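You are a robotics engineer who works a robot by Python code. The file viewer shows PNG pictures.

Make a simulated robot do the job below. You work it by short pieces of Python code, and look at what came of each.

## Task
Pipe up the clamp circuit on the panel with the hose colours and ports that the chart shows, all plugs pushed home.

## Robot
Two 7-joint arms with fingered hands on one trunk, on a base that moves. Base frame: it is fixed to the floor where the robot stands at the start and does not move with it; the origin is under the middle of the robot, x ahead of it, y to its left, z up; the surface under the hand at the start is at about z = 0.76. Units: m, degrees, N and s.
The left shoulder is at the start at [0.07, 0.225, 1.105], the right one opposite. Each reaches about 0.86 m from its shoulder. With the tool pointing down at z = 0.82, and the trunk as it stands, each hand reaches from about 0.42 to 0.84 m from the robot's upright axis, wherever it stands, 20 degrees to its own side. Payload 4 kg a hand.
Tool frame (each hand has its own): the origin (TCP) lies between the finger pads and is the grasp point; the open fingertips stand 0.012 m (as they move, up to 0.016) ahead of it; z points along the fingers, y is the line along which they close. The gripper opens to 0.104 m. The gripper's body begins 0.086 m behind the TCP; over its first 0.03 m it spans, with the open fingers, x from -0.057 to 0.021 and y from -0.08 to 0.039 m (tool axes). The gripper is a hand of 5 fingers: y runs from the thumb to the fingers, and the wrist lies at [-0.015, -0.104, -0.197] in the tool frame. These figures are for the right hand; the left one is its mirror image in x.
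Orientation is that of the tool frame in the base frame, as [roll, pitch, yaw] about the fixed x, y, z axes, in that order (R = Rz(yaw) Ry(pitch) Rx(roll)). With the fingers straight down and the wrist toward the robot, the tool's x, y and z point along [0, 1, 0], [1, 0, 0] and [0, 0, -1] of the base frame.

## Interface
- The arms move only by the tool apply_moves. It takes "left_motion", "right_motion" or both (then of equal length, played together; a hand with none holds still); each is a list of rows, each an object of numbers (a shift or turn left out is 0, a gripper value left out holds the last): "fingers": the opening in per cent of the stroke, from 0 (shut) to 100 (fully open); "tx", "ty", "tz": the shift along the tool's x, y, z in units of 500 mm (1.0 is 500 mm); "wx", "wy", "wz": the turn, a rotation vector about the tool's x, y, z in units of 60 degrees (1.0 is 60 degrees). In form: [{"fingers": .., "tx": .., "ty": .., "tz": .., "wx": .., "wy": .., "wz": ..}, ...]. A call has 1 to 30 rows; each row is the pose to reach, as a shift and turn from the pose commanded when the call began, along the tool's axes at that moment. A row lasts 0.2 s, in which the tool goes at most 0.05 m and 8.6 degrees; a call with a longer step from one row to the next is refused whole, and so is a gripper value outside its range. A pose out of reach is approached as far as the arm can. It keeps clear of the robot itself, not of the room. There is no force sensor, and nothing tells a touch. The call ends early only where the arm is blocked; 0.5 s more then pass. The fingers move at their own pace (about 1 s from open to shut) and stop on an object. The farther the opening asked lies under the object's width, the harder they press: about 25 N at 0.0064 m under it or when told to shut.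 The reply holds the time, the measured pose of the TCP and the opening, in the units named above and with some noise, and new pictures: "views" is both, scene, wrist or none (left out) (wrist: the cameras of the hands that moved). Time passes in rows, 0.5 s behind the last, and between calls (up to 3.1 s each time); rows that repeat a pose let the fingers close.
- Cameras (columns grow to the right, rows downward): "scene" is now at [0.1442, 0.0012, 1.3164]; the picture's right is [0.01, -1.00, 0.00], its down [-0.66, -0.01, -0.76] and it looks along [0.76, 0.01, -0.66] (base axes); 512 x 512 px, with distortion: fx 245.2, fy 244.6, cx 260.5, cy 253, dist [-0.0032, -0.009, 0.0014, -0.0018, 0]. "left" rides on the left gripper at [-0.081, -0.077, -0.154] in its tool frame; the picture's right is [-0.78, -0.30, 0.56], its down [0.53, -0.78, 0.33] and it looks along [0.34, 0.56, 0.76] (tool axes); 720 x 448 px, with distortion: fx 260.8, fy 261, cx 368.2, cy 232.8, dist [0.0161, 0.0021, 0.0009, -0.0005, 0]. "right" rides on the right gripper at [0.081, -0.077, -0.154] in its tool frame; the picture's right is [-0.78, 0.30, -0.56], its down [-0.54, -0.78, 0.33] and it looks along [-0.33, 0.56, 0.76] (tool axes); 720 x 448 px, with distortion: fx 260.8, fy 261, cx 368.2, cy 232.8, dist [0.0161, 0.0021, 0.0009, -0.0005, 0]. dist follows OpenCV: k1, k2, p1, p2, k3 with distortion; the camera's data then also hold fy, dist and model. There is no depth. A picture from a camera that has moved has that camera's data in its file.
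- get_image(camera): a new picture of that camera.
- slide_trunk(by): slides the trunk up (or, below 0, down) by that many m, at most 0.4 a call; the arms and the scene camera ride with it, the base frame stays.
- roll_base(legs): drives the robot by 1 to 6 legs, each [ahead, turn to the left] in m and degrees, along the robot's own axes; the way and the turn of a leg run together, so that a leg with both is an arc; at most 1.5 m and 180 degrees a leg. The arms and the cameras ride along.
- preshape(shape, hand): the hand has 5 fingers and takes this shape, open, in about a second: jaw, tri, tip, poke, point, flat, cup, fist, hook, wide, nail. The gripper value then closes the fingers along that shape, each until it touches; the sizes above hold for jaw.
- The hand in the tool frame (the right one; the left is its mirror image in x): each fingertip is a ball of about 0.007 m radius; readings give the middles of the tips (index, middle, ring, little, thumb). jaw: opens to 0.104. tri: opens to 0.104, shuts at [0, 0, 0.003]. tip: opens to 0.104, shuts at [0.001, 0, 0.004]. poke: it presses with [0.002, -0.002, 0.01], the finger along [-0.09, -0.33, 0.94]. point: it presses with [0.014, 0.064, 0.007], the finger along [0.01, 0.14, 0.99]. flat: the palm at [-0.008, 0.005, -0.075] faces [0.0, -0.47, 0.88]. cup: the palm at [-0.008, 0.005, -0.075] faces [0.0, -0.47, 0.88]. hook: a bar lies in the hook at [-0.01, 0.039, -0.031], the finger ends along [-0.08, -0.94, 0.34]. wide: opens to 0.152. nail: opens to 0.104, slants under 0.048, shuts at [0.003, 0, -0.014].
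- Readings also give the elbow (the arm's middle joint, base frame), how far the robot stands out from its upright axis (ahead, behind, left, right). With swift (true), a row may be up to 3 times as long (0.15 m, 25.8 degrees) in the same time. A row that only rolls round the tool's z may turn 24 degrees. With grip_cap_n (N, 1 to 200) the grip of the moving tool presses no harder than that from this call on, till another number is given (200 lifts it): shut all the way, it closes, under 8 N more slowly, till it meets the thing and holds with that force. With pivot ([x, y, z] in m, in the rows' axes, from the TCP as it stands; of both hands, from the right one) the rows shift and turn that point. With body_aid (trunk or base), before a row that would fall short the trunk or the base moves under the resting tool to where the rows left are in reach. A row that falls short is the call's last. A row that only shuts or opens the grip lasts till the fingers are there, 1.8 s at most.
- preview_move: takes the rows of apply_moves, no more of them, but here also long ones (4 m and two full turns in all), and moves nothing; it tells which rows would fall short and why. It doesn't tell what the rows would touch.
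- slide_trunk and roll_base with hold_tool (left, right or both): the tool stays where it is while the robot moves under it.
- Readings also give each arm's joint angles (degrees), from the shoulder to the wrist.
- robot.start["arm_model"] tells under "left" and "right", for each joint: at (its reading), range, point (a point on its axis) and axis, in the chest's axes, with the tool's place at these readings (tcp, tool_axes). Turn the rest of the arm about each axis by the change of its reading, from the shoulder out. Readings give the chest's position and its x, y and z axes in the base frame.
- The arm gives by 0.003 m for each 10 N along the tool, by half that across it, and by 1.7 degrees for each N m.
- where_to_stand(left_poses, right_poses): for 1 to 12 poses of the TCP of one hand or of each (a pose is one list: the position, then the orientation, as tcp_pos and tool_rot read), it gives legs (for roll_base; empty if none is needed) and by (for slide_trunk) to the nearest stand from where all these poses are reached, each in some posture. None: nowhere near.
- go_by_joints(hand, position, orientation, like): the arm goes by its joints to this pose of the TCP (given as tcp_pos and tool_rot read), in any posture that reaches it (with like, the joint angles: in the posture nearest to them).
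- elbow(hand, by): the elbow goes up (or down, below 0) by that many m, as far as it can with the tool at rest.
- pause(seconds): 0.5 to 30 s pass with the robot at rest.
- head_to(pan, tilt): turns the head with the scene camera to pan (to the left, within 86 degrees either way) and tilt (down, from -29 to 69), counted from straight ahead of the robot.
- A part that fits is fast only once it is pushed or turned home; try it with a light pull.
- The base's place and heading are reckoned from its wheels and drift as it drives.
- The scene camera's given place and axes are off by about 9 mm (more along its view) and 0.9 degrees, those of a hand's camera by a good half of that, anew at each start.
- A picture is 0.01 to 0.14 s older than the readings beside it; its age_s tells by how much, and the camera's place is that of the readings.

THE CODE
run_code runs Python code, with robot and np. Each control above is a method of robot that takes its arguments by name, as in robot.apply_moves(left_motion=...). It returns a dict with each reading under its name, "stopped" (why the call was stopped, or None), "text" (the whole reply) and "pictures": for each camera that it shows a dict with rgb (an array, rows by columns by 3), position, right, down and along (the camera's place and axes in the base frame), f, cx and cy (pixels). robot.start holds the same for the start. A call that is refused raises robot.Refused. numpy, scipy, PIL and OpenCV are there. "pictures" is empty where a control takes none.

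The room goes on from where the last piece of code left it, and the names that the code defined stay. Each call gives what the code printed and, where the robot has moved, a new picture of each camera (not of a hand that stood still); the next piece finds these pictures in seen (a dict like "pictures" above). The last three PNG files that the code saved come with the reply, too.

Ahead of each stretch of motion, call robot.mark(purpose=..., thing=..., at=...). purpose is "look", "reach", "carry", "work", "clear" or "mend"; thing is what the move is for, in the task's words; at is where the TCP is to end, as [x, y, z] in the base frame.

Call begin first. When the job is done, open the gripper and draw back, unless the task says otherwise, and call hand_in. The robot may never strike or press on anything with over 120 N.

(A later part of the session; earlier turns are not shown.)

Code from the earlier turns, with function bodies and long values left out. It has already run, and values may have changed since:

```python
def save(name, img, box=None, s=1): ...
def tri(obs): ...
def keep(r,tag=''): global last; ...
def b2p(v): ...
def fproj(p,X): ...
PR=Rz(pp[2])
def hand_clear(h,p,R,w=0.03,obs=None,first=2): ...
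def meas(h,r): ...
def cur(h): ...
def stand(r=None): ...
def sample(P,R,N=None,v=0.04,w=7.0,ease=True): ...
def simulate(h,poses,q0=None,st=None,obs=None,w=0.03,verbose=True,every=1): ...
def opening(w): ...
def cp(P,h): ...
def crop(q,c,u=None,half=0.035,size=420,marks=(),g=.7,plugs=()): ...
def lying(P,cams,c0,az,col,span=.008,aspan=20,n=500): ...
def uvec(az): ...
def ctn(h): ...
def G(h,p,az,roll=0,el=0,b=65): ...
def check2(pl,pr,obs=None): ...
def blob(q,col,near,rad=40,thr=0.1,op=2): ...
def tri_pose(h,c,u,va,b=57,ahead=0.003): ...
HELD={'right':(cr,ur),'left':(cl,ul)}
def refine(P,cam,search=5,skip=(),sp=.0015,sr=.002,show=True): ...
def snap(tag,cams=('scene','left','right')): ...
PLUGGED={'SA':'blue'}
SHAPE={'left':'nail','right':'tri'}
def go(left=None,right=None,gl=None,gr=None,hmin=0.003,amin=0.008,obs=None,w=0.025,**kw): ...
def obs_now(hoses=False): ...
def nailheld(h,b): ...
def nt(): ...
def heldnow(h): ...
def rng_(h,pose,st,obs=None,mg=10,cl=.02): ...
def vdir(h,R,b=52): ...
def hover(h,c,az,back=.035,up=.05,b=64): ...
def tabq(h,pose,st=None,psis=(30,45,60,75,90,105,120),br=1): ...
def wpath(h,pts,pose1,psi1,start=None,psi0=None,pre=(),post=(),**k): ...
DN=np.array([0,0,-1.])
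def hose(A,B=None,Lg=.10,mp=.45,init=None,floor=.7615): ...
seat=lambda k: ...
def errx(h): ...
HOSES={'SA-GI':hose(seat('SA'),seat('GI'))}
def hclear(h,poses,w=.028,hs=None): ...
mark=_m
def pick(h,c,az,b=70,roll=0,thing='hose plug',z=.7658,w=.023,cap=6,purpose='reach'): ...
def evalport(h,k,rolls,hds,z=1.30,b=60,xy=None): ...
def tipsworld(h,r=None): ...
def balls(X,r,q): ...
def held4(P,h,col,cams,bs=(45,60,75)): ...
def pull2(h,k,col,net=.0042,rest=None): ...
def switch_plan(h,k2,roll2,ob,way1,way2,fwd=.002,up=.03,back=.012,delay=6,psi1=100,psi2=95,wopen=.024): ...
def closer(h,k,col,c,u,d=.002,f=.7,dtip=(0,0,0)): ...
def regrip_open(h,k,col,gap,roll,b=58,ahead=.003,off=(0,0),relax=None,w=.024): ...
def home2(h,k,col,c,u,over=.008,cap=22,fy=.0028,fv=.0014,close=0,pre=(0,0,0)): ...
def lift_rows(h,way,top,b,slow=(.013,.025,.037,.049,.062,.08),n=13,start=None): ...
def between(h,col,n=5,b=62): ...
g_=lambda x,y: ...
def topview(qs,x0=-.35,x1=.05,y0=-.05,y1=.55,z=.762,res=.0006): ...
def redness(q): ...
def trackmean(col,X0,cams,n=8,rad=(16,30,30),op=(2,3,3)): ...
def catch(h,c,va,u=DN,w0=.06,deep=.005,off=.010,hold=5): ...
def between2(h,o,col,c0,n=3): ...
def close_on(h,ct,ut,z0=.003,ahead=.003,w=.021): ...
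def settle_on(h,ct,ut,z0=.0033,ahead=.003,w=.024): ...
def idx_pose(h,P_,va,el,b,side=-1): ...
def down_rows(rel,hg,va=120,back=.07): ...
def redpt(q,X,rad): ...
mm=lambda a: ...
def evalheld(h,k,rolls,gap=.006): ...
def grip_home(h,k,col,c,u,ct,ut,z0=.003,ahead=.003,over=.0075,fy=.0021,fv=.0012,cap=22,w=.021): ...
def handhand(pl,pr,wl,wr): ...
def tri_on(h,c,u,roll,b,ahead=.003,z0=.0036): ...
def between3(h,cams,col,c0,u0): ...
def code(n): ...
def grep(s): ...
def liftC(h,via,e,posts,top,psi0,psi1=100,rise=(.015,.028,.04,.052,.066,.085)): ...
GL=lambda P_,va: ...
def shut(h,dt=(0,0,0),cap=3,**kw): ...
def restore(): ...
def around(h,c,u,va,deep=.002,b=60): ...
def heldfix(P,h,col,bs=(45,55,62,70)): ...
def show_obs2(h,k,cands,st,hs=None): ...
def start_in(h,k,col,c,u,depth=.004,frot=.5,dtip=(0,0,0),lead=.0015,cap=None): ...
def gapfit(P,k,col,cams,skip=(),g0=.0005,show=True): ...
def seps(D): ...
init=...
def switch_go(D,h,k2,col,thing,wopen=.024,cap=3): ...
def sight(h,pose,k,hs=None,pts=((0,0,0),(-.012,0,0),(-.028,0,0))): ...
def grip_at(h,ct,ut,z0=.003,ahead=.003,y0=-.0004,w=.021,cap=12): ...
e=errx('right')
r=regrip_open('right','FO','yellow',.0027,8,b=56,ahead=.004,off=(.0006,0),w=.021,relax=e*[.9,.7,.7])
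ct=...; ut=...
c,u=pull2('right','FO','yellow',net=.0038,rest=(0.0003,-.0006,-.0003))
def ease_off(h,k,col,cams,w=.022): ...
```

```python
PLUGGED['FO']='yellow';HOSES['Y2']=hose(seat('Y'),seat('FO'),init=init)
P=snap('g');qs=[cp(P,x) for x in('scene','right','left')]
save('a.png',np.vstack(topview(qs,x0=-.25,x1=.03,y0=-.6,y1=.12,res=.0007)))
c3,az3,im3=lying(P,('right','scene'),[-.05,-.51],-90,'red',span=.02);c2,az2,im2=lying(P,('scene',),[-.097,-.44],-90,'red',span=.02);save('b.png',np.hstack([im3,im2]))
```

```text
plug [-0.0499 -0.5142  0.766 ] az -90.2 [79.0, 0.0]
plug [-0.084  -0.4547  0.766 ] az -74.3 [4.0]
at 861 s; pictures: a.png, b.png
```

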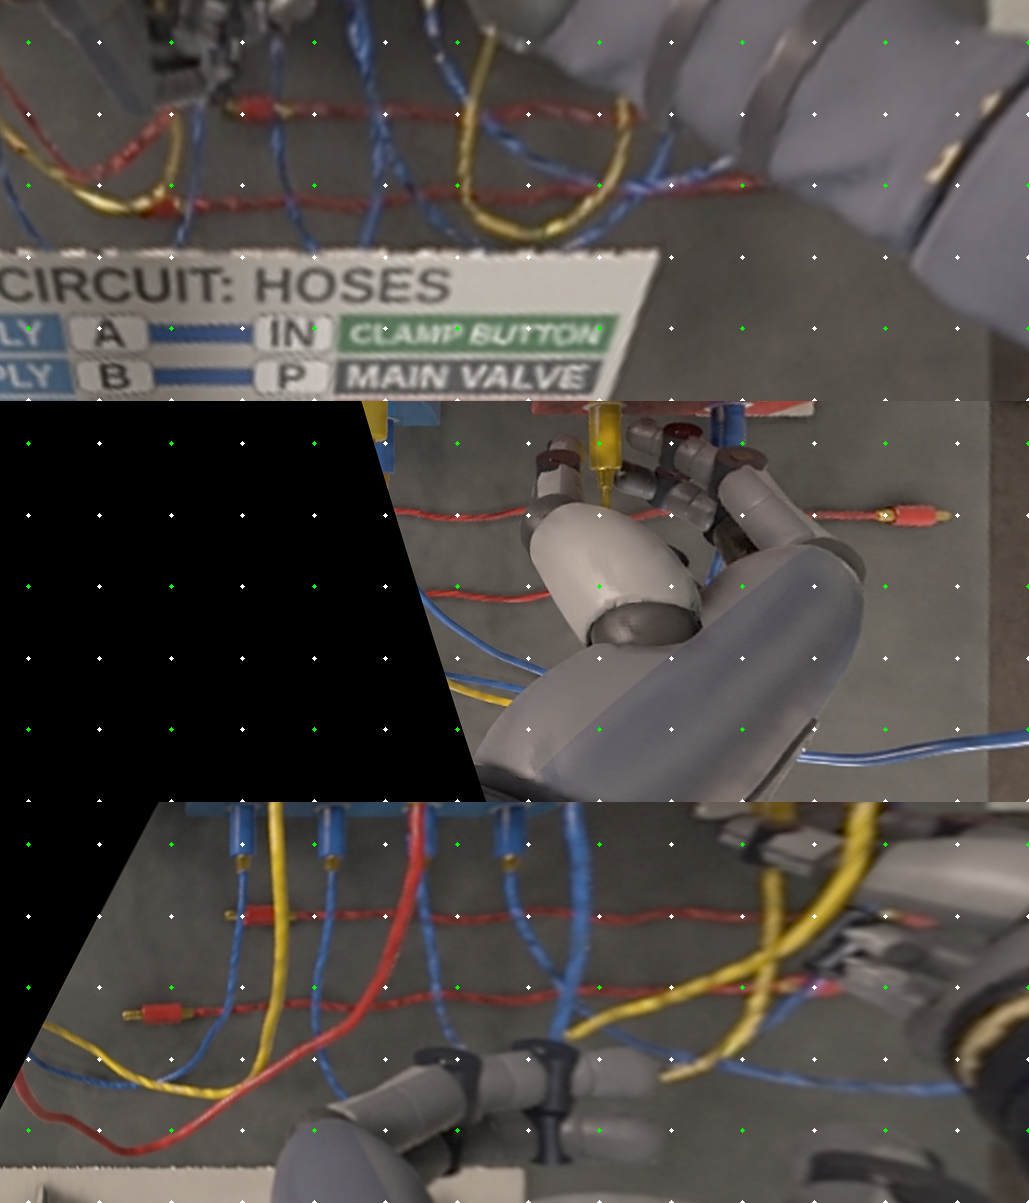

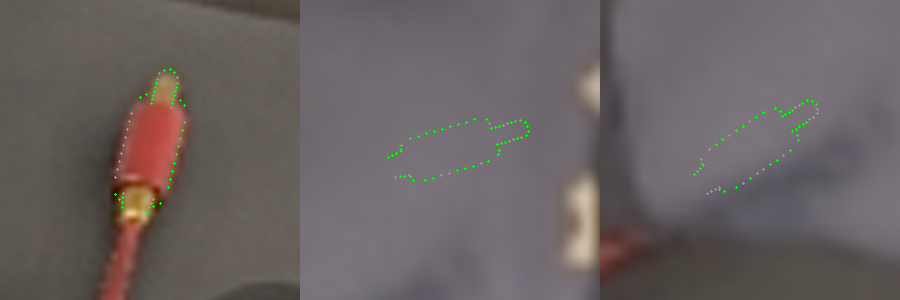

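```python
for h,k in(('left','MB'),('right','MB'),('right','RI'),('left','RI')): evalport(h,k,(0,8,16,25),(-10,-20),b=56)
S0=dict(SHAPE);SHAPE['right']='nail'
for nm,cc_ in(('R2',[-.097,-.44]),('R3',[-.05,-.514])):
  for b_ in(62,70,78):
    g=G('right',[*cc_,.7654],90,0,0,b_);print(nm,b_,hand_clear('right',*g,.025,nt()),hclear('right',[g],.025),[rng_('right',g,(*stand()[:2],hd,z)) for hd,z in((-20,1.30),(-20,1.22),(-10,1.3),(-10,1.22),(0,1.22))])
g=G('right',[-.097,-.44,.7654],90,0,0,75);tabq('right',g,psis=(40,60,80,100,120));tabq('right',g,psis=(40,60,80,100,120),br=0)
SHAPE.update(S0)
```

```text
left MB roll 0 [(7, 10, 'pP'), (4, 12, 'pY')] open 3 hose [12, 12] [(-10, '-(e54)', '-(e45)'), (-20, '112..132(e68)', '104..132(e62)')]
left MB roll 8 [(7, 8, 'pP'), (8, 9, 'pP')] open 1 hose [10, 10] [(-10, '92..112(e63)', '80..108(e55)'), (-20, '100..132(e76)', '96..132(e70)')]
left MB roll 16 [(8, 4, 'pP'), (7, 8, 'pP')] open -1 hose [7, 5] [(-10, '80..128(e70)', '68..128(e63)'), (-20, '88..132(e82)', '84..132(e76)')]
left MB roll 25 [(8, 0, 'pP'), (3, 3, 'pP')] open -4 hose [0, -1] [(-10, '64..136(e77)', '64..136(e71)'), (-20, '76..132(e88)', '68..132(e83)')]
right MB roll 0 [(7, 10, 'pY'), (4, 12, 'pP')] open 3 hose [11, 12] [(-10, '88..132(e82)', '80..132(e74)'), (-20, '80..108(e71)', '80..96(e62)')]
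right MB roll 8 [(7, 8, 'pY'), (8, 9, 'pY')] open 1 hose [9, 10] [(-10, '76..136(e86)', '76..136(e79)'), (-20, '76..124(e75)', '76..116(e66)')]
right MB roll 16 [(8, 4, 'pY'), (7, 8, 'pY')] open -1 hose [7, 6] [(-10, '72..132(e89)', '72..136(e82)'), (-20, '72..132(e79)', '68..128(e70)')]
right MB roll 25 [(8, 0, 'pY'), (3, 3, 'pY')] open -4 hose [2, 0] [(-10, '64..132(e92)', '64..132(e85)'), (-20, '64..136(e82)', '64..136(e74)')]
right RI roll 0 [(4, 15, 'rt'), (3, 19, 'rt')] open 72 hose [78, 80] [(-10, '4..136(e97)', '4..136(e90)'), (-20, '84..140(e86)', '20..140(e78)')]
right RI roll 8 [(4, 15, 'rt'), (3, 19, 'rt')] open 75 hose [80, 82] [(-10, '0..136(e99)', '4..136(e92)'), (-20, '12..140(e89)', '72..140(e81)')]
right RI roll 16 [(4, 15, 'rt'), (3, 19, 'rt')] open 77 hose [83, 83] [(-10, '72..132(e101)', '0..136(e94)'), (-20, '64..140(e90)', '64..140(e82)')]
right RI roll 25 [(4, 15, 'rt'), (3, 19, 'rt')] open 73 hose [80, 80] [(-10, '56..132(e102)', '56..132(e95)'), (-20, '56..140(e92)', '56..140(e84)')]
left RI roll 0 [(4, 15, 'rt'), (3, 19, 'rt')] open 66 hose [73, 73] [(-10, '-(e20)', 'X'), (-20, '-(e48)', '-(e39)')]
left RI roll 8 [(4, 15, 'rt'), (3, 19, 'rt')] open 64 hose [71, 71] [(-10, '-(e39)', '-(e25)'), (-20, '108..120(e58)', '104..116(e51)')]
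left RI roll 16 [(4, 15, 'rt'), (3, 20, 'rt')] open 61 hose [70, 70] [(-10, '-(e51)', '-(e41)'), (-20, '96..136(e66)', '92..136(e60)')]
left RI roll 25 [(4, 15, 'rt'), (7, 21, 'rt')] open 59 hose [68, 68] [(-10, '72..96(e61)', '-(e53)'), (-20, '84..144(e75)', '80..140(e69)')]
R2 62 (np.float64(0.04903763782309517), 'foot2', np.int64(3)) [76] ['X', '-20..136(e48)', '-24..144(e37)', '-20..136(e60)', '-20..140(e69)']
R2 70 (np.float64(0.049199189937442656), 'foot2', np.int64(3)) [59] ['-20..140(e30)', '-12..132(e56)', '-20..144(e48)', '-12..136(e67)', '-16..116(e75)']
R2 78 (np.float64(0.04935503688203824), 'foot2', np.int64(3)) [45] ['-8..136(e41)', '-4..24(e62)', '-8..108(e55)', '-4..24(e72)', '-4..112(e80)']
R3 62 (np.float64(0.06490984840424666), 'foot2', np.int64(2)) [117] ['X', 'X', 'X', 'X', '-20..148(e34)']
R3 70 (np.float64(0.06370044163717728), 'foot2', np.int64(2)) [94] ['X', 'X', 'X', '-16..144(e31)', '-16..144(e46)']
R3 78 (np.float64(0.0624441815992102), 'foot2', np.int64(2)) [73] ['X', '-12..140(e15)', 'X', '-8..140(e43)', '-8..140(e55)']
  psi 40 [  38.   17.  -31.   36. -111.   41.  147.] arm 153 Ez 1.064
  psi 60 [ 42.  22. -51.  36. -94.  35. 149.] arm 155 Ez 1.081
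  psi 80 [ 48.  25. -73.  36. -74.  28. 148.] arm 157 Ez 1.103
  psi 100 [ 55.  25. -95.  36. -49.  23. 141.] arm 159 Ez 1.125
  psi 120 [  61.   24. -116.   36.  -15.   19.  125.] arm 161 Ez 1.146
  psi 40 [ 38.  17. -31.  36.  69. -41. -33.] arm 153 Ez 1.064
  psi 60 [ 42.  22. -51.  36.  86. -35. -31.] arm 155 Ez 1.081
  psi 80 [ 48.  25. -73.  36. 106. -28. -32.] arm 157 Ez 1.103
  psi 100 [ 55.  25. -95.  36. 131. -23. -39.] arm 159 Ez 1.125
  psi 120 [  61.   24. -116.   36.  165.  -19.  -55.] arm 161 Ez 1.146
at 861 s; pictures: none, as the robot has not moved
```

```python
R2=np.array([-.097,-.44]);b=78
SHAPE['right']='nail';hv=hover('right',R2,90,back=.02,up=.055,b=76);GR=lambda P_,va:G('right',P_,va,0,-88,b)
for P_,va in(([-.12,-.52,1.02],-165),([-.13,-.52,1.12],-150),([-.14,-.52,1.2],-145),([-.14,-.51,1.3],-145),([-.15,-.47,1.45],-145),([-.175,-.29,1.54],-142)):
    ps=GR(P_,va);print(P_,va,hand_clear('right',*ps,.013,obs_now(),first=0),rng_('right',ps,stand()));tabq('right',ps,psis=(60,80,100))
SHAPE['right']='tri'
Hc=np.array([-.175,-.29,1.095]);tp=tri_pose('left',Hc,DN,100);wait=(tp[0]+[-.005,.11,.005],tp[1])
for ps in(tp,wait): print(hand_clear('left',*ps,.06,obs_now(),first=0),hclear('left',[ps],.06),rng_('left',ps,stand()));tabq('left',ps,psis=(60,90))
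```

```text
[-0.12, -0.52, 1.02] -165 (np.float64(0.13493716193422117), 'pGA', np.int64(2)) -8..136(e49)
  psi 60 [ 45.  42. -38.  49. -45.  77.   3.] arm 282 Ez 1.136
  psi 80 [ 54.  47. -62.  49. -25.  73.  -4.] arm 300 Ez 1.170
  psi 100 [ 65.  49. -89.  49.  -4.  70. -13.] arm 307 Ez 1.206
[-0.13, -0.52, 1.12] -150 (np.float64(0.15814838300322742), 'ga', np.int64(0)) 36..132(e40)
  psi 60 [ 62.  42. -46.  40. -43.  97.   6.] arm 302 Ez 1.195
  psi 80 [ 70.  45. -70.  40. -25.  93.   1.] arm 312 Ez 1.224
  psi 100 [ 79.  46. -95.  40.  -7.  91.  -6.] arm 318 Ez 1.255
[-0.14, -0.52, 1.2] -145 (np.float64(0.18803082526726247), 'panel', np.int64(1)) 52..128(e41)
  psi 60 [ 71.  43. -50.  41. -39. 103.  13.] arm 312 Ez 1.235
  psi 80 [ 80.  47. -74.  41. -22.  99.   7.] arm 319 Ez 1.265
  psi 100 [  90.   47. -100.   41.   -4.   98.   -0.] arm 321 Ez 1.297
[-0.14, -0.51, 1.3] -145 (np.float64(0.20605699042774722), 'panel', np.int64(1)) 48..124(e44)
  psi 60 [ 82.  45. -55.  44. -34. 102.  23.] arm 319 Ez 1.282
  psi 80 [ 92.  48. -80.  44. -17.  98.  16.] arm 322 Ez 1.315
  psi 100 [ 103.   47. -107.   44.    0.   97.    8.] arm 319 Ez 1.351
[-0.15, -0.47, 1.45] -145 (np.float64(0.3013487833072784), 'panel', np.int64(4)) 36..116(e45)
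  psi 60 [101.  43. -63.  45. -28.  99.  38.] arm 313 Ez 1.361
  psi 80 [111.  45. -89.  45. -10.  97.  30.] arm 309 Ez 1.394
  psi 100 [ 122.   44. -114.   45.    7.   96.   22.] arm 298 Ez 1.428
[-0.175, -0.29, 1.54] -142 (np.float64(0.36530437974490265), 'wall', np.int64(4)) 4..120(e73)
  psi 60 [106.  39. -58.  73. -30.  76.  59.] arm 304 Ez 1.386
  psi 80 [120.  43. -84.  73. -11.  72.  47.] arm 296 Ez 1.433
  psi 100 [ 136.   42. -111.   73.    9.   72.   35.] arm 274 Ez 1.484
(np.float64(0.06484361675675718), 'cyl', np.int64(20)) [124] 40..132(e91)
  psi 60 [ 58.  24. -62.  91. -68.  56.  52.] arm 75 Ez 1.147
  psi 90 [ 79.  28. -91.  91. -37.  39.  35.] arm 74 Ez 1.244
(np.float64(0.07096855780228573), 'cyl', np.int64(20)) [79] 40..124(e106)
  psi 60 [ 48.  40. -51. 106. -65.  62.  51.] arm 83 Ez 1.135
  psi 90 [ 76.  47. -88. 106. -38.  43.  34.] arm 83 Ez 1.245
at 861 s; pictures: none, as the robot has not moved
```

```python
p,R=cur('right');w1=(p+.03*vdir('right',R,54)+[-.014,0,0],R)
dr=wpath('right',[np.array([-.075,-.285,1.0]),np.array([-.10,-.39,1.045]),np.array([-.108,-.475,.97])],hv,80,pre=[w1])
wait=(tp[0]+[.0,.11,.005],tp[1]);dl=wpath('left',[np.array([-.15,-.11,1.07])],wait,85)
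n=max(len(sample(*dr,w=8.3)),len(sample(*dl,w=8.3)));print(n)
D={'right':sample(*dr,N=n,w=8.3),'left':[cur('left')]*5+sample(*dl,N=n-5,w=8.3)}
check2(D['left'],D['right']);print(hclear('left',D['left']),hclear('right',D['right'],.024));print(seps(D))
print([int(1e3*hand_clear('right',*x,.024,obs_now())[0]) for x in D['right']],[int(1e3*hand_clear('left',*x,.03,obs_now())[0]) for x in D['left']])
```

```text
37
left n 37 min mg 31 arm 79 hand 48 minq6 30 end q [  93.   45. -111.  105.  -15.   38.   15.]
right n 37 min mg 11 arm 49 hand 16 minq6 27 end q [ 56.  34. -85.  50. -75.  27. 161.]
sep 59
[35, 35, 35, 35, 35, 37, 41, 47, 51, 56, 60, 65, 69, 73, 77, 81, 85, 89, 88, 86, 85, 83, 82, 80, 79, 78, 77, 76, 75, 75, 75, 75, 75, 76, 77, 77, 78] [10, 25, 38, 50, 50, 52, 56, 60, 63, 62, 60, 59, 58, 58, 60, 61, 59, 56, 55, 55, 54, 52, 47, 43, 38, 36, 34, 34, 29, 28, 31, 39, 50, 64, 79, 84, 79]
[59, 74, 99, 120, 136, 143, 150, 155, 163, 173, 180, 188, 193, 198, 202, 206, 211, 218, 226, 235, 244, 249, 253, 255, 257, 260, 264, 269, 267, 258, 249, 242, 237, 233, 232, 232, 233]
[5, 17, 32, 49, 59, 67, 70, 74, 74, 73, 76, 80, 76, 74, 74, 73, 71, 69, 67, 68, 70, 71, 68, 63, 59, 57, 55, 55, 57, 53, 50, 51, 57, 65, 49, 38, 32] [59, 59, 59, 59, 59, 57, 54, 51, 48, 47, 47, 48, 50, 53, 57, 59, 62, 62, 61, 61, 61, 62, 63, 64, 64, 65, 66, 68, 70, 72, 74, 76, 79, 74, 70, 67, 66]
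at 861 s; pictures: none, as the robot has not moved
```

```python
n=len(sample(*dr,w=10.8));print(n)
D={'right':sample(*dr,N=n,w=10.8),'left':[cur('left')]*4+sample(*dl,N=n-4,w=8.3)};print(min(seps(D)))
TH='red hose for main valve B to right throttle IN'
mark('reach',TH,G('right',[*R2,.7655],90,0,0,78)[0])
ok=go(left=D['left'],right=D['right'],gr=[opening(.022)]*3+[opening(.028)],gl=[opening(.024)]*12+[opening(.04)],hmin=-.002,grip_cap_n=6,swift=True,w=.022)
if ok:
    keep(robot.preshape(shape='nail',hand='right'));SHAPE['right']='nail'
    P=snap('h');c,az,im=lying(P,('right','scene'),R2,-90,'red',span=.012);save('a.png',im)
```

```text
29
59
left at [-0.1756 -0.1769  1.1047] err [0.3 0.4 0.2] [ 0.1  0.1 -0. ] q [ 79.  47. -92. 104. -34.  43.  30.] psi 91 arm 79 cyl w 0.0406 z 1.302 t 867.4
right at [-0.097  -0.4589  0.8053] err [-0.3  0.9 -0.7] [ 0.2  0.1 -0.1] q [  37.   23.  -29.   50. -118.   48.  158.] psi 41 arm 199 chart w 0.0274 z 1.302 t 867.4
plug [-0.0972 -0.4392  0.766 ] az -87.5 [94.0, 64.0]
at 868 s; pictures: scene, right, left, a.png
```

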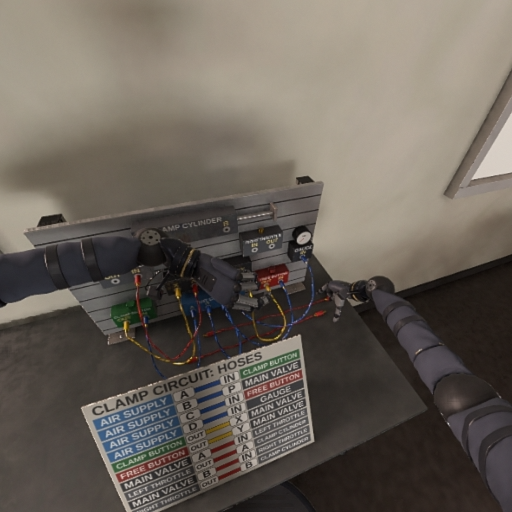

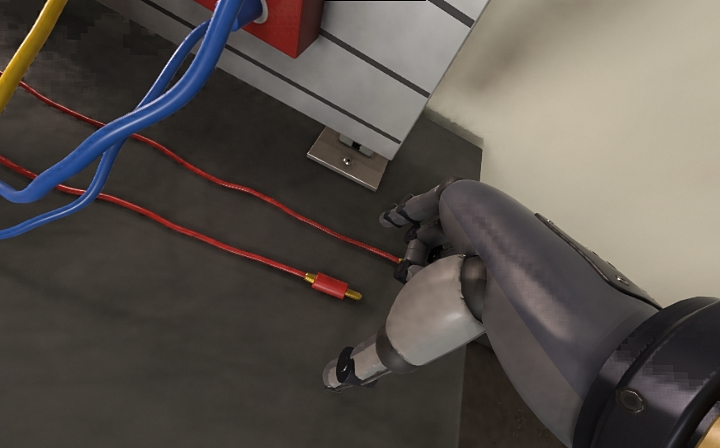

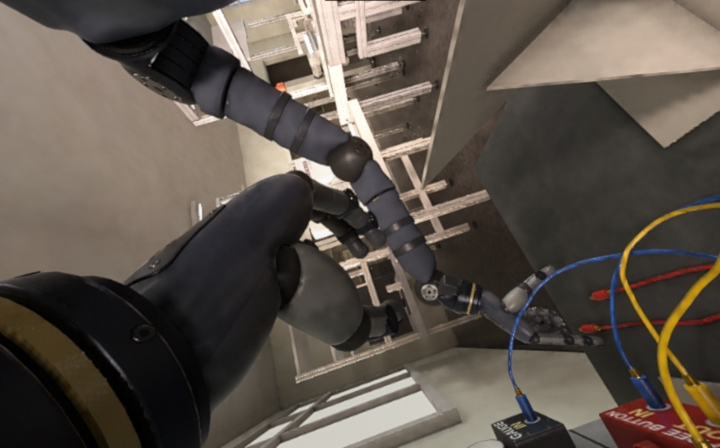

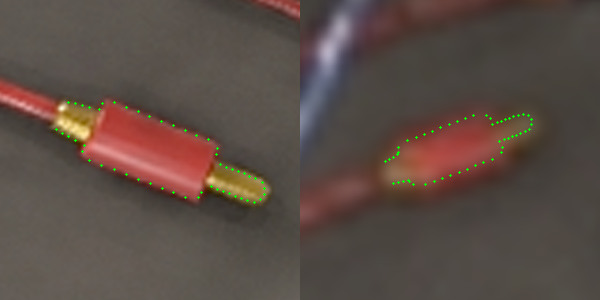

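```python
cB=c-.002*uvec(az);b=78
g=G('right',[cB[0],cB[1],.7654],az+180,0,0,b);print(hclear('right',[g],.025))
ok=pick('right',cB,az+180,b=b,thing=TH,z=.7654,w=.023,cap=6)
P=snap('p');HELD['right']=nailheld('right',b);cc_,uu_=heldnow('right');q=cp(P,'right');save('a.png',np.hstack([crop(q,cc_,-uu_,size=420),crop(cp(P,'left'),cc_,-uu_,size=420)]))
```

```text
[48]
right at [-0.0973 -0.4366  0.7505] err [-0.1 -0.1  2.1] [-0.1 -0.1 -0.3] q [  37.   17.  -30.   40. -116.   41.  148.] psi 39 arm 157 table w 0.0102 z 1.302 t 872.2
width 0.0102 [0.0031, 0.0118, -0.0155] [0.003, -0.0118, -0.015]
right at [-0.0973 -0.4366  0.7745] err [-1.3  0.4 -0.6] [-0.1  0.1 -0.2] q [  36.   20.  -31.   47. -119.   44.  155.] psi 41 arm 176 chart w 0.0094 z 1.302 t 873.8
width 0.0094
at 874 s; pictures: scene, right, a.png
```

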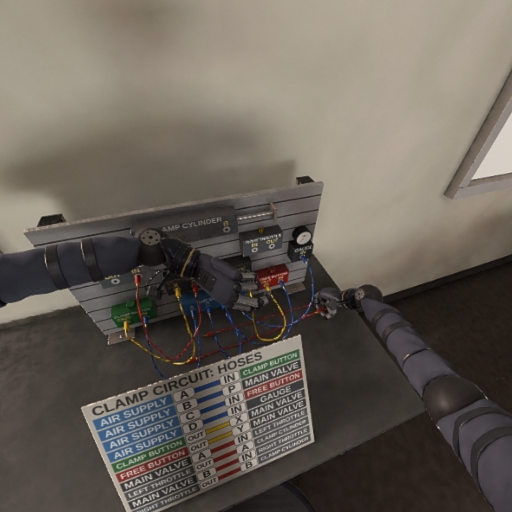

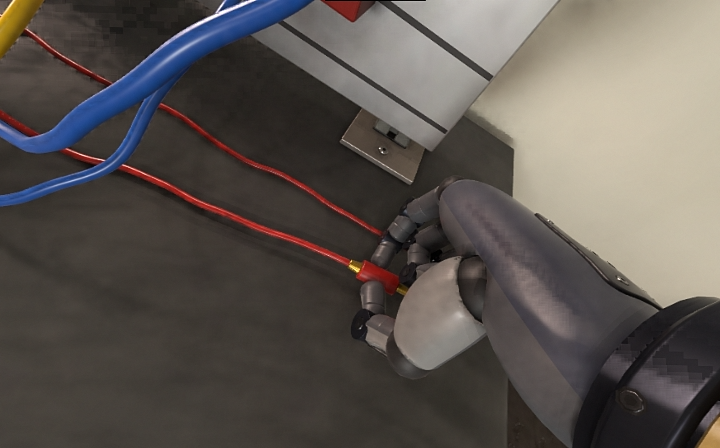

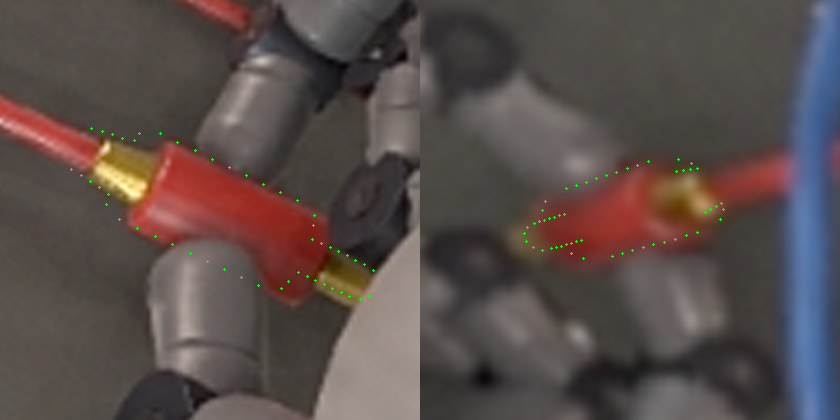

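```python
r1,r2=liftC('right',[np.array([-.108,-.488,.86])],GR([-.125,-.52,1.02],-165),[GR([-.135,-.52,1.12],-150),GR([-.14,-.515,1.175],-145)],GR([-.175,-.29,1.54],-142),45,psi1=70,rise=(.015,.028,.04,.052,.066,.085,.11,.14,.175,.21))
print(len(r1),len(r2));o=simulate('right',r1+r2,every=3);print(hclear('right',r1,.01))
print([hclear('right',[(p+[0,0,-.46],R)],.0)[0] for p,R in r2]);print([(p+R@ctn('right')).round(3).tolist() for p,R in r2])
Pt=np.vstack(list(HOSES.values()));print([int(1e3*np.linalg.norm(Pt-(p+R@ctn('right')+[0,0,-.46]),axis=1).min()) for p,R in r1[-6:]+r2])
```

```text
31 14
0 [-0.1   -0.448  0.789] q [  36.   21.  -29.   48. -115.   47.  143.] psi 40 mg 29 arm 189 hand 41 table step 12
3 [-0.106 -0.476  0.832] q [  37.   25.  -25.   50. -104.   56.  113.] psi 40 mg 48 arm 220 hand 79 table step 10
6 [-0.108 -0.492  0.874] q [ 38.  28. -22.  52. -95.  64.  87.] psi 40 mg 51 arm 233 hand 99 ga step 9
9 [-0.11  -0.504  0.918] q [ 38.  31. -19.  53. -85.  72.  61.] psi 40 mg 43 arm 244 hand 110 ga step 8
12 [-0.11  -0.512  0.965] q [ 39.  34. -17.  52. -76.  78.  36.] psi 40 mg 37 arm 252 hand 132 ga step 8
15 [-0.111 -0.516  1.012] q [ 40.  35. -16.  50. -66.  84.  12.] psi 40 mg 31 arm 258 hand 143 ga step 8
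18 [-0.121 -0.513  1.106] q [ 54.  37. -22.  43. -62. 100.  11.] psi 40 mg 15 arm 285 hand 164 ga step 5
21 [-0.128 -0.506  1.189] q [ 64.  38. -26.  42. -57. 108.  18.] psi 40 mg 7 arm 300 hand 189 panel step 2
24 [-0.128 -0.506  1.226] q [ 68.  39. -28.  43. -55. 107.  22.] psi 40 mg 8 arm 305 hand 191 panel step 1
27 [-0.128 -0.506  1.284] q [ 75.  39. -31.  43. -52. 108.  27.] psi 40 mg 7 arm 310 hand 206 panel step 3
30 [-0.128 -0.506  1.384] q [ 92.  37. -40.  32. -49. 111.  32.] psi 40 mg 4 arm 309 hand 260 panel step 6
33 [-0.131 -0.484  1.416] q [ 94.  39. -44.  38. -43. 107.  37.] psi 44 mg 8 arm 310 hand 277 panel step 4
36 [-0.142 -0.417  1.469] q [ 94.  39. -42.  54. -41.  97.  49.] psi 44 mg 18 arm 312 hand 311 panel step 6
39 [-0.155 -0.331  1.518] q [ 96.  37. -41.  67. -42.  87.  61.] psi 44 mg 28 arm 306 hand 353 wall step 3
42 [-0.162 -0.286  1.539] q [ 98.  34. -40.  71. -44.  83.  66.] psi 44 mg 32 arm 301 hand 359 wall step 1
44 [-0.163 -0.281  1.539] q [ 98.  33. -40.  72. -44.  83.  67.] psi 44 mg 32 arm 301 hand 360 wall step 0
[79, 79, 71, 65, 62, 64, 68, 74, 78, 84, 92, 98, 104, 111, 118, 125, 139, 162, 188, 215, 243, 255, 266, 277, 287, 299, 316, 338, 365, 397, 430]
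[123, 117, 108, 98, 89, 86, 90, 100, 115, 129, 141, 146, 148, 148]
[[-0.14, -0.513, 1.392], [-0.142, -0.505, 1.403], [-0.143, -0.493, 1.417], [-0.146, -0.475, 1.434], [-0.15, -0.453, 1.452], [-0.154, -0.426, 1.47], [-0.159, -0.394, 1.488], [-0.163, -0.365, 1.505], [-0.167, -0.34, 1.519], [-0.17, -0.32, 1.531], [-0.173, -0.305, 1.539], [-0.174, -0.296, 1.54], [-0.175, -0.291, 1.54], [-0.175, -0.29, 1.54]]
[209, 197, 183, 167, 153, 145, 141, 133, 123, 110, 100, 95, 101, 117, 136, 153, 167, 172, 175, 175]
at 874 s; pictures: none, as the robot has not moved
```

```python
r1,r2=liftC('right',[np.array([-.108,-.488,.86])],GR([-.125,-.52,1.02],-172),[GR([-.135,-.52,1.12],-165),GR([-.14,-.515,1.175],-162)],GR([-.175,-.29,1.54],-142),45,psi1=70,rise=(.015,.028,.04,.052,.066,.085,.11,.14,.175,.21))
print(len(r1),len(r2));o=simulate('right',r1+r2,every=6);print(min(hclear('right',r1,.01)))
mark('carry',TH,r2[-1][0])
ok=go(right=r1,gr=0,obs=nt())
P=snap('p');cc_,uu_=heldnow('right');q=cp(P,'right');save('a.png',np.hstack([crop(q,cc_,-uu_,size=420),crop(cp(P,'scene'),cc_+[0,0,-.42],half=.1,size=420),crop(cp(P,'left'),cc_+[0,0,-.42],half=.1,size=420)]))
```

```text
30 14
0 [-0.1   -0.448  0.789] q [  36.   21.  -28.   48. -115.   47.  143.] psi 40 mg 29 arm 187 hand 41 table step 12
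6 [-0.109 -0.494  0.878] q [ 34.  29. -20.  57. -94.  60.  86.] psi 40 mg 52 arm 228 hand 101 ga step 9
12 [-0.11  -0.515  0.976] q [ 33.  35. -13.  60. -74.  72.  34.] psi 40 mg 43 arm 246 hand 131 ga step 8
18 [-0.123 -0.515  1.14 ] q [ 43.  42. -13.  66. -62.  84.  26.] psi 40 mg 31 arm 282 hand 168 ga step 3
24 [-0.126 -0.51   1.24 ] q [ 54.  45. -17.  68. -59.  86.  36.] psi 40 mg 29 arm 303 hand 198 panel step 2
30 [-0.126 -0.508  1.391] q [ 75.  41. -18.  61. -64.  94.  51.] psi 28 mg 21 arm 314 hand 268 panel step 1
36 [-0.146 -0.387  1.487] q [ 86.  35. -22.  69. -59.  92.  65.] psi 28 mg 23 arm 308 hand 331 panel step 3
42 [-0.163 -0.281  1.539] q [ 92.  26. -24.  72. -57.  90.  73.] psi 28 mg 25 arm 292 hand 360 wall step 0
43 [-0.163 -0.281  1.539] q [ 92.  26. -24.  72. -57.  90.  73.] psi 28 mg 25 arm 292 hand 360 wall step 0
63
right at [-0.1259 -0.5104  1.3839] err [ 0.4 -0.9 -0.5] [-0.   0.2  0.1] q [ 74.  40. -14.  61. -67.  96.  51.] psi 24 arm 350 chart w 0.0087 z 1.302 t 880.3
at 880 s; pictures: scene, right, a.png
```

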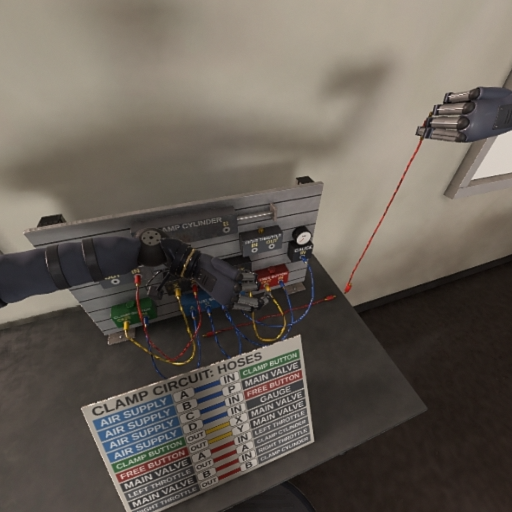

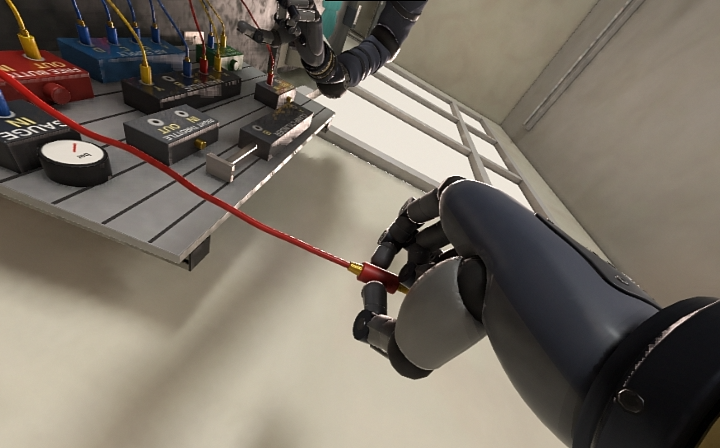

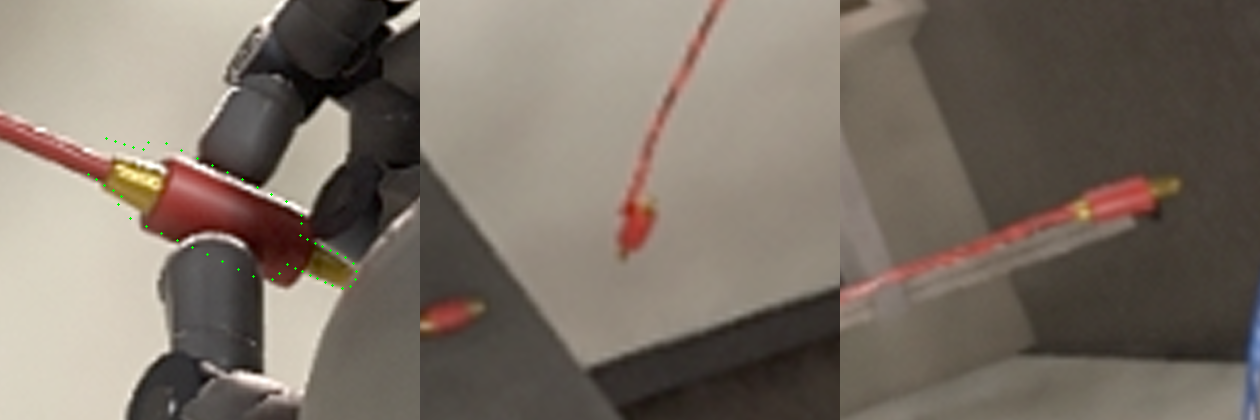

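```python
ok=go(right=r2,gr=0)
X0=heldnow('right')[0]+[0,0,-.445]
A_,B_=[],[]
for i in range(9):
    P=snap('t',cams=('scene','left'));qs,ql=cp(P,'scene'),cp(P,'left');A_.append(redpt(qs,X0,20));bb=blob(ql,'red',fproj(ql,X0)[0],rad=60,op=4,thr=.15)
    if bb is not None: B_.append(bb[:2])
A_,B_=np.array(A_),np.array(B_);print(A_.T.round(1),B_.T.round(0),fproj(qs,X0));mm=lambda a:(a.mean(0)+(a.max(0)+a.min(0))/2)/2
X,e=tri([(qs,mm(A_)),(ql,mm(B_))]);print(X,e,X0)
cc_,uu_=heldnow('right');q=cp(snap('p',cams=('right',)),'right')
save('a.png',np.hstack([crop(q,cc_,-uu_,size=420),crop(qs,X,DN,half=.06,size=420),crop(ql,X,DN,half=.06,size=420)]))
```

```text
right at [-0.1633 -0.2808  1.5389] err [ 0.  -1.3 -1.2] [ 0.1  0.2 -0.2] q [ 90.  23. -19.  73. -61.  92.  75.] psi 23 arm 334 chart w 0.0092 z 1.305 t 886.7
[[320.5 309.4 290.6 285.1 285.7 294.9 310.  320.1 319.8]
 [271.2 275.5 283.6 275.9 285.5 283.3 276.8 271.4 271. ]] [[400. 389. 391. 380. 395.]
 [298. 288. 279. 287. 294.]] [[303.2779 278.0783]]
[-0.1783 -0.2888  1.0932] [0.0045, 0.0045] [-0.1733 -0.2906  1.0927]
at 888 s; pictures: scene, right, a.png
```

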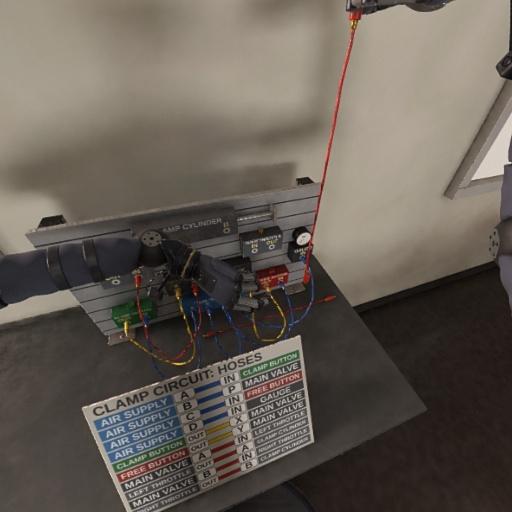

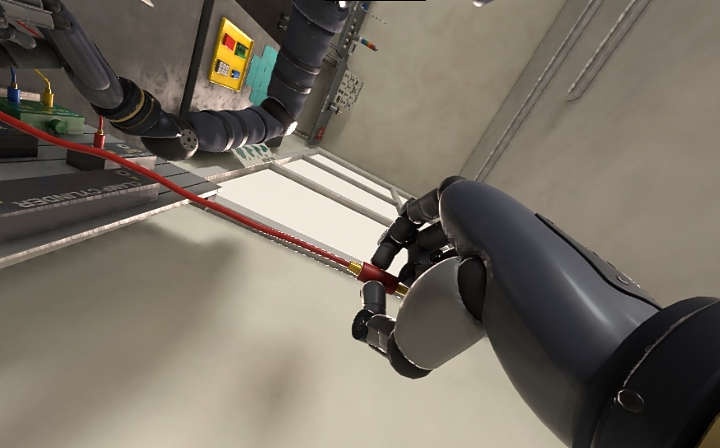

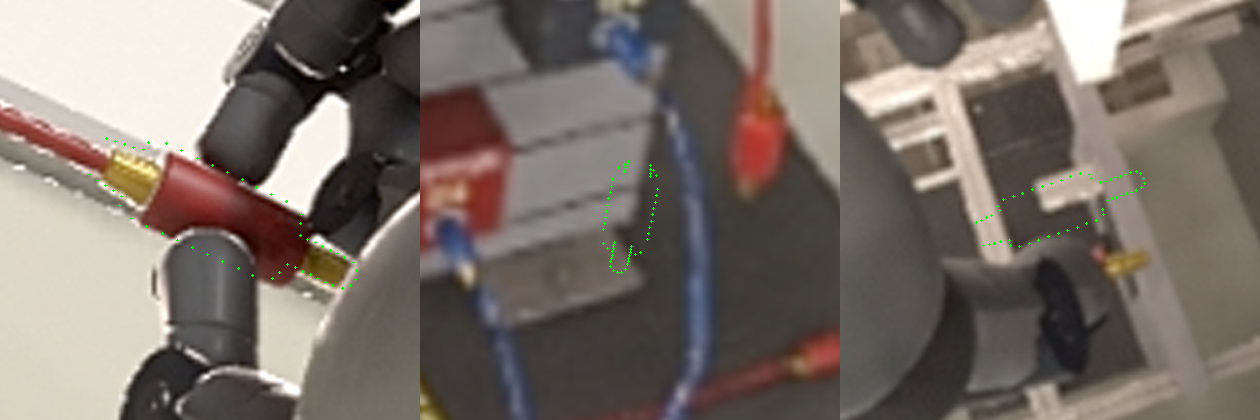

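```python
c=np.array([-.1742,-.2898,1.0930]);mark('reach','hanging plug of the red hose',tri_pose('left',c,DN,100)[0])
ok=catch('left',c,100,w0=.066,deep=.008,hold=6);ct,ut,z0=between('left','red',n=4)
def scene_check(h,c_,u_,cams=('scene',)):
    P=snap('g');qs=refine(P,'scene',search=3,skip=tuple(PLUGGED),show=False);pm,Rm=meas(h,last);p,R=b2p(pm),PR.T@Rm;cw=p+R@c_;uw=R@u_;r_=cw-cp(P,h)['position'];r_/=np.linalg.norm(r_)
    save('b.png',np.hstack([crop(qs,cw+[0,0,.015],half=.045,size=520,g=.7,marks=[np.array([cw+t*r_-s*uw for s in np.arange(.02,.07,.004)])],plugs=[(cw+t*r_,uw)]) for t in(-.005,0,.005)]));print(cw.round(4),uw.round(3));return P
P=scene_check('left',ct,ut)
```

```text
left at [-0.1748 -0.2867  1.0977] err [-0.2 -0.6 -0.2] [ 0.1  0.  -0. ] q [ 79.  28. -93.  90. -36.  39.  34.] psi 89 arm 74 cyl w 0.0205 z 1.305 t 894.3
x [-1.8 -1.8 -1.6 -1.6] y [-1.4 -1.4 -1.3 -1.4] z0 [10.1 10.1 10.5 10.2] [59. 61. 59. 59.]
[-0.172  -0.2959  1.0907] [-0.009  0.    -1.   ]
at 894 s; pictures: scene, left, a.png, b.png
```

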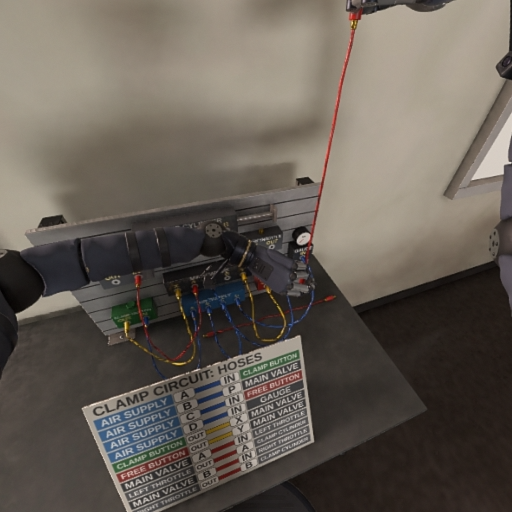

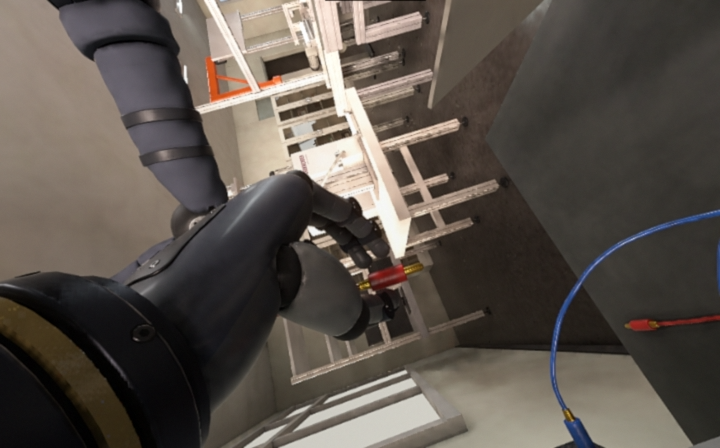

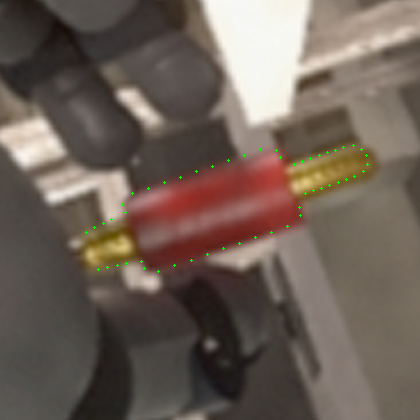

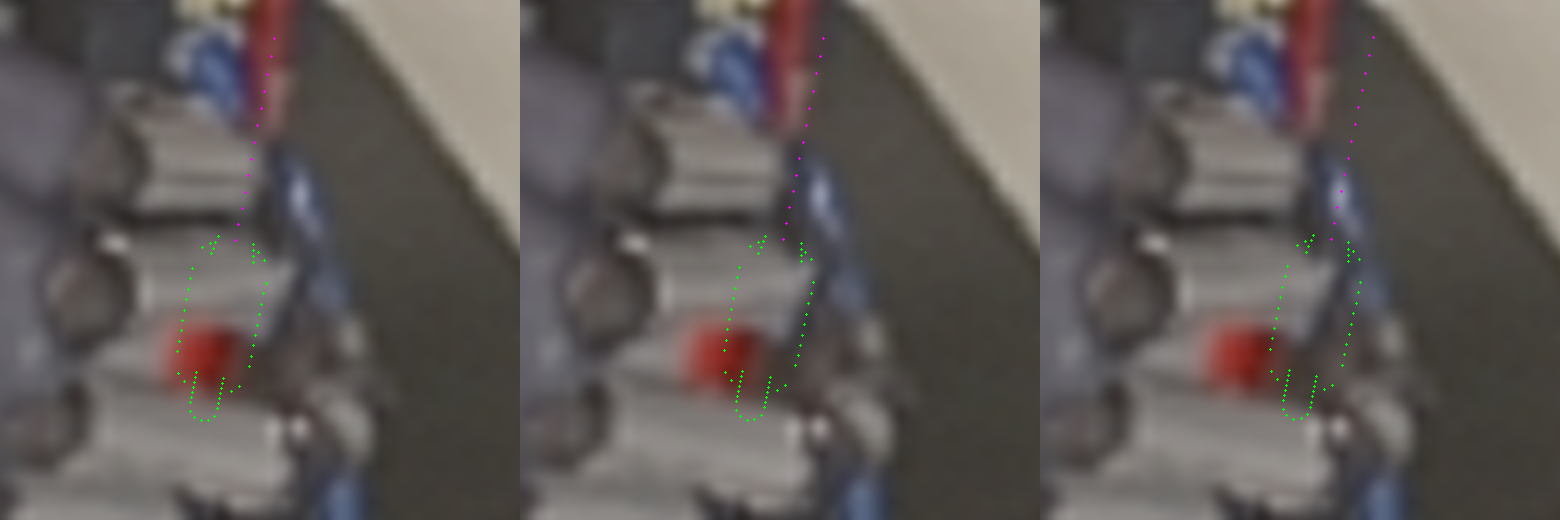

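```python
p,R=cur('left');t=(p+R@np.array([-.0003,-.0018,.0013]),R)
ok=go(left=[t]*6,gl=[opening(.022)]+[0]*5,grip_cap_n=3);ft=np.array(last['left_fingertips']);print('index %.1f middle %.1f'%((ft[0,1]-ft[4,1])*1e3,(ft[1,1]-ft[4,1])*1e3),ft[[0,1,4]].tolist())
P=snap('g');o_,im=heldfix(P,'left','red');save('a.png',im);P=scene_check('left',*o_[55])
```

```text
left at [-0.1728 -0.2873  1.0968] err [-0.7 -1.1 -0.6] [ 0.1  0.1 -0. ] q [ 79.  28. -92.  90. -36.  39.  34.] psi 89 arm 72 cyl w 0.0064 z 1.305 t 896.2
index 23.1 middle 23.0 [[-0.009, 0.0098, 0.004], [0.0073, 0.0097, 0.0035], [0.0004, -0.0133, 0.0031]]
45 [-4.4 -1.5  4.3] yaw 4.3 [np.float64(53.0)] z0 -0.0
55 [-4.  -1.4  4.4] yaw -0.4 [np.float64(53.0)] z0 1.6
62 [-3.8 -1.4  4.4] yaw -3.5 [np.float64(52.0)] z0 2.4
70 [-4.2 -1.4  4.5] yaw -6.9 [np.float64(50.0)] z0 2.9
[-0.1718 -0.2902  1.0905] [ 0.026 -0.117 -0.993]
at 896 s; pictures: scene, left, a.png, b.png
```

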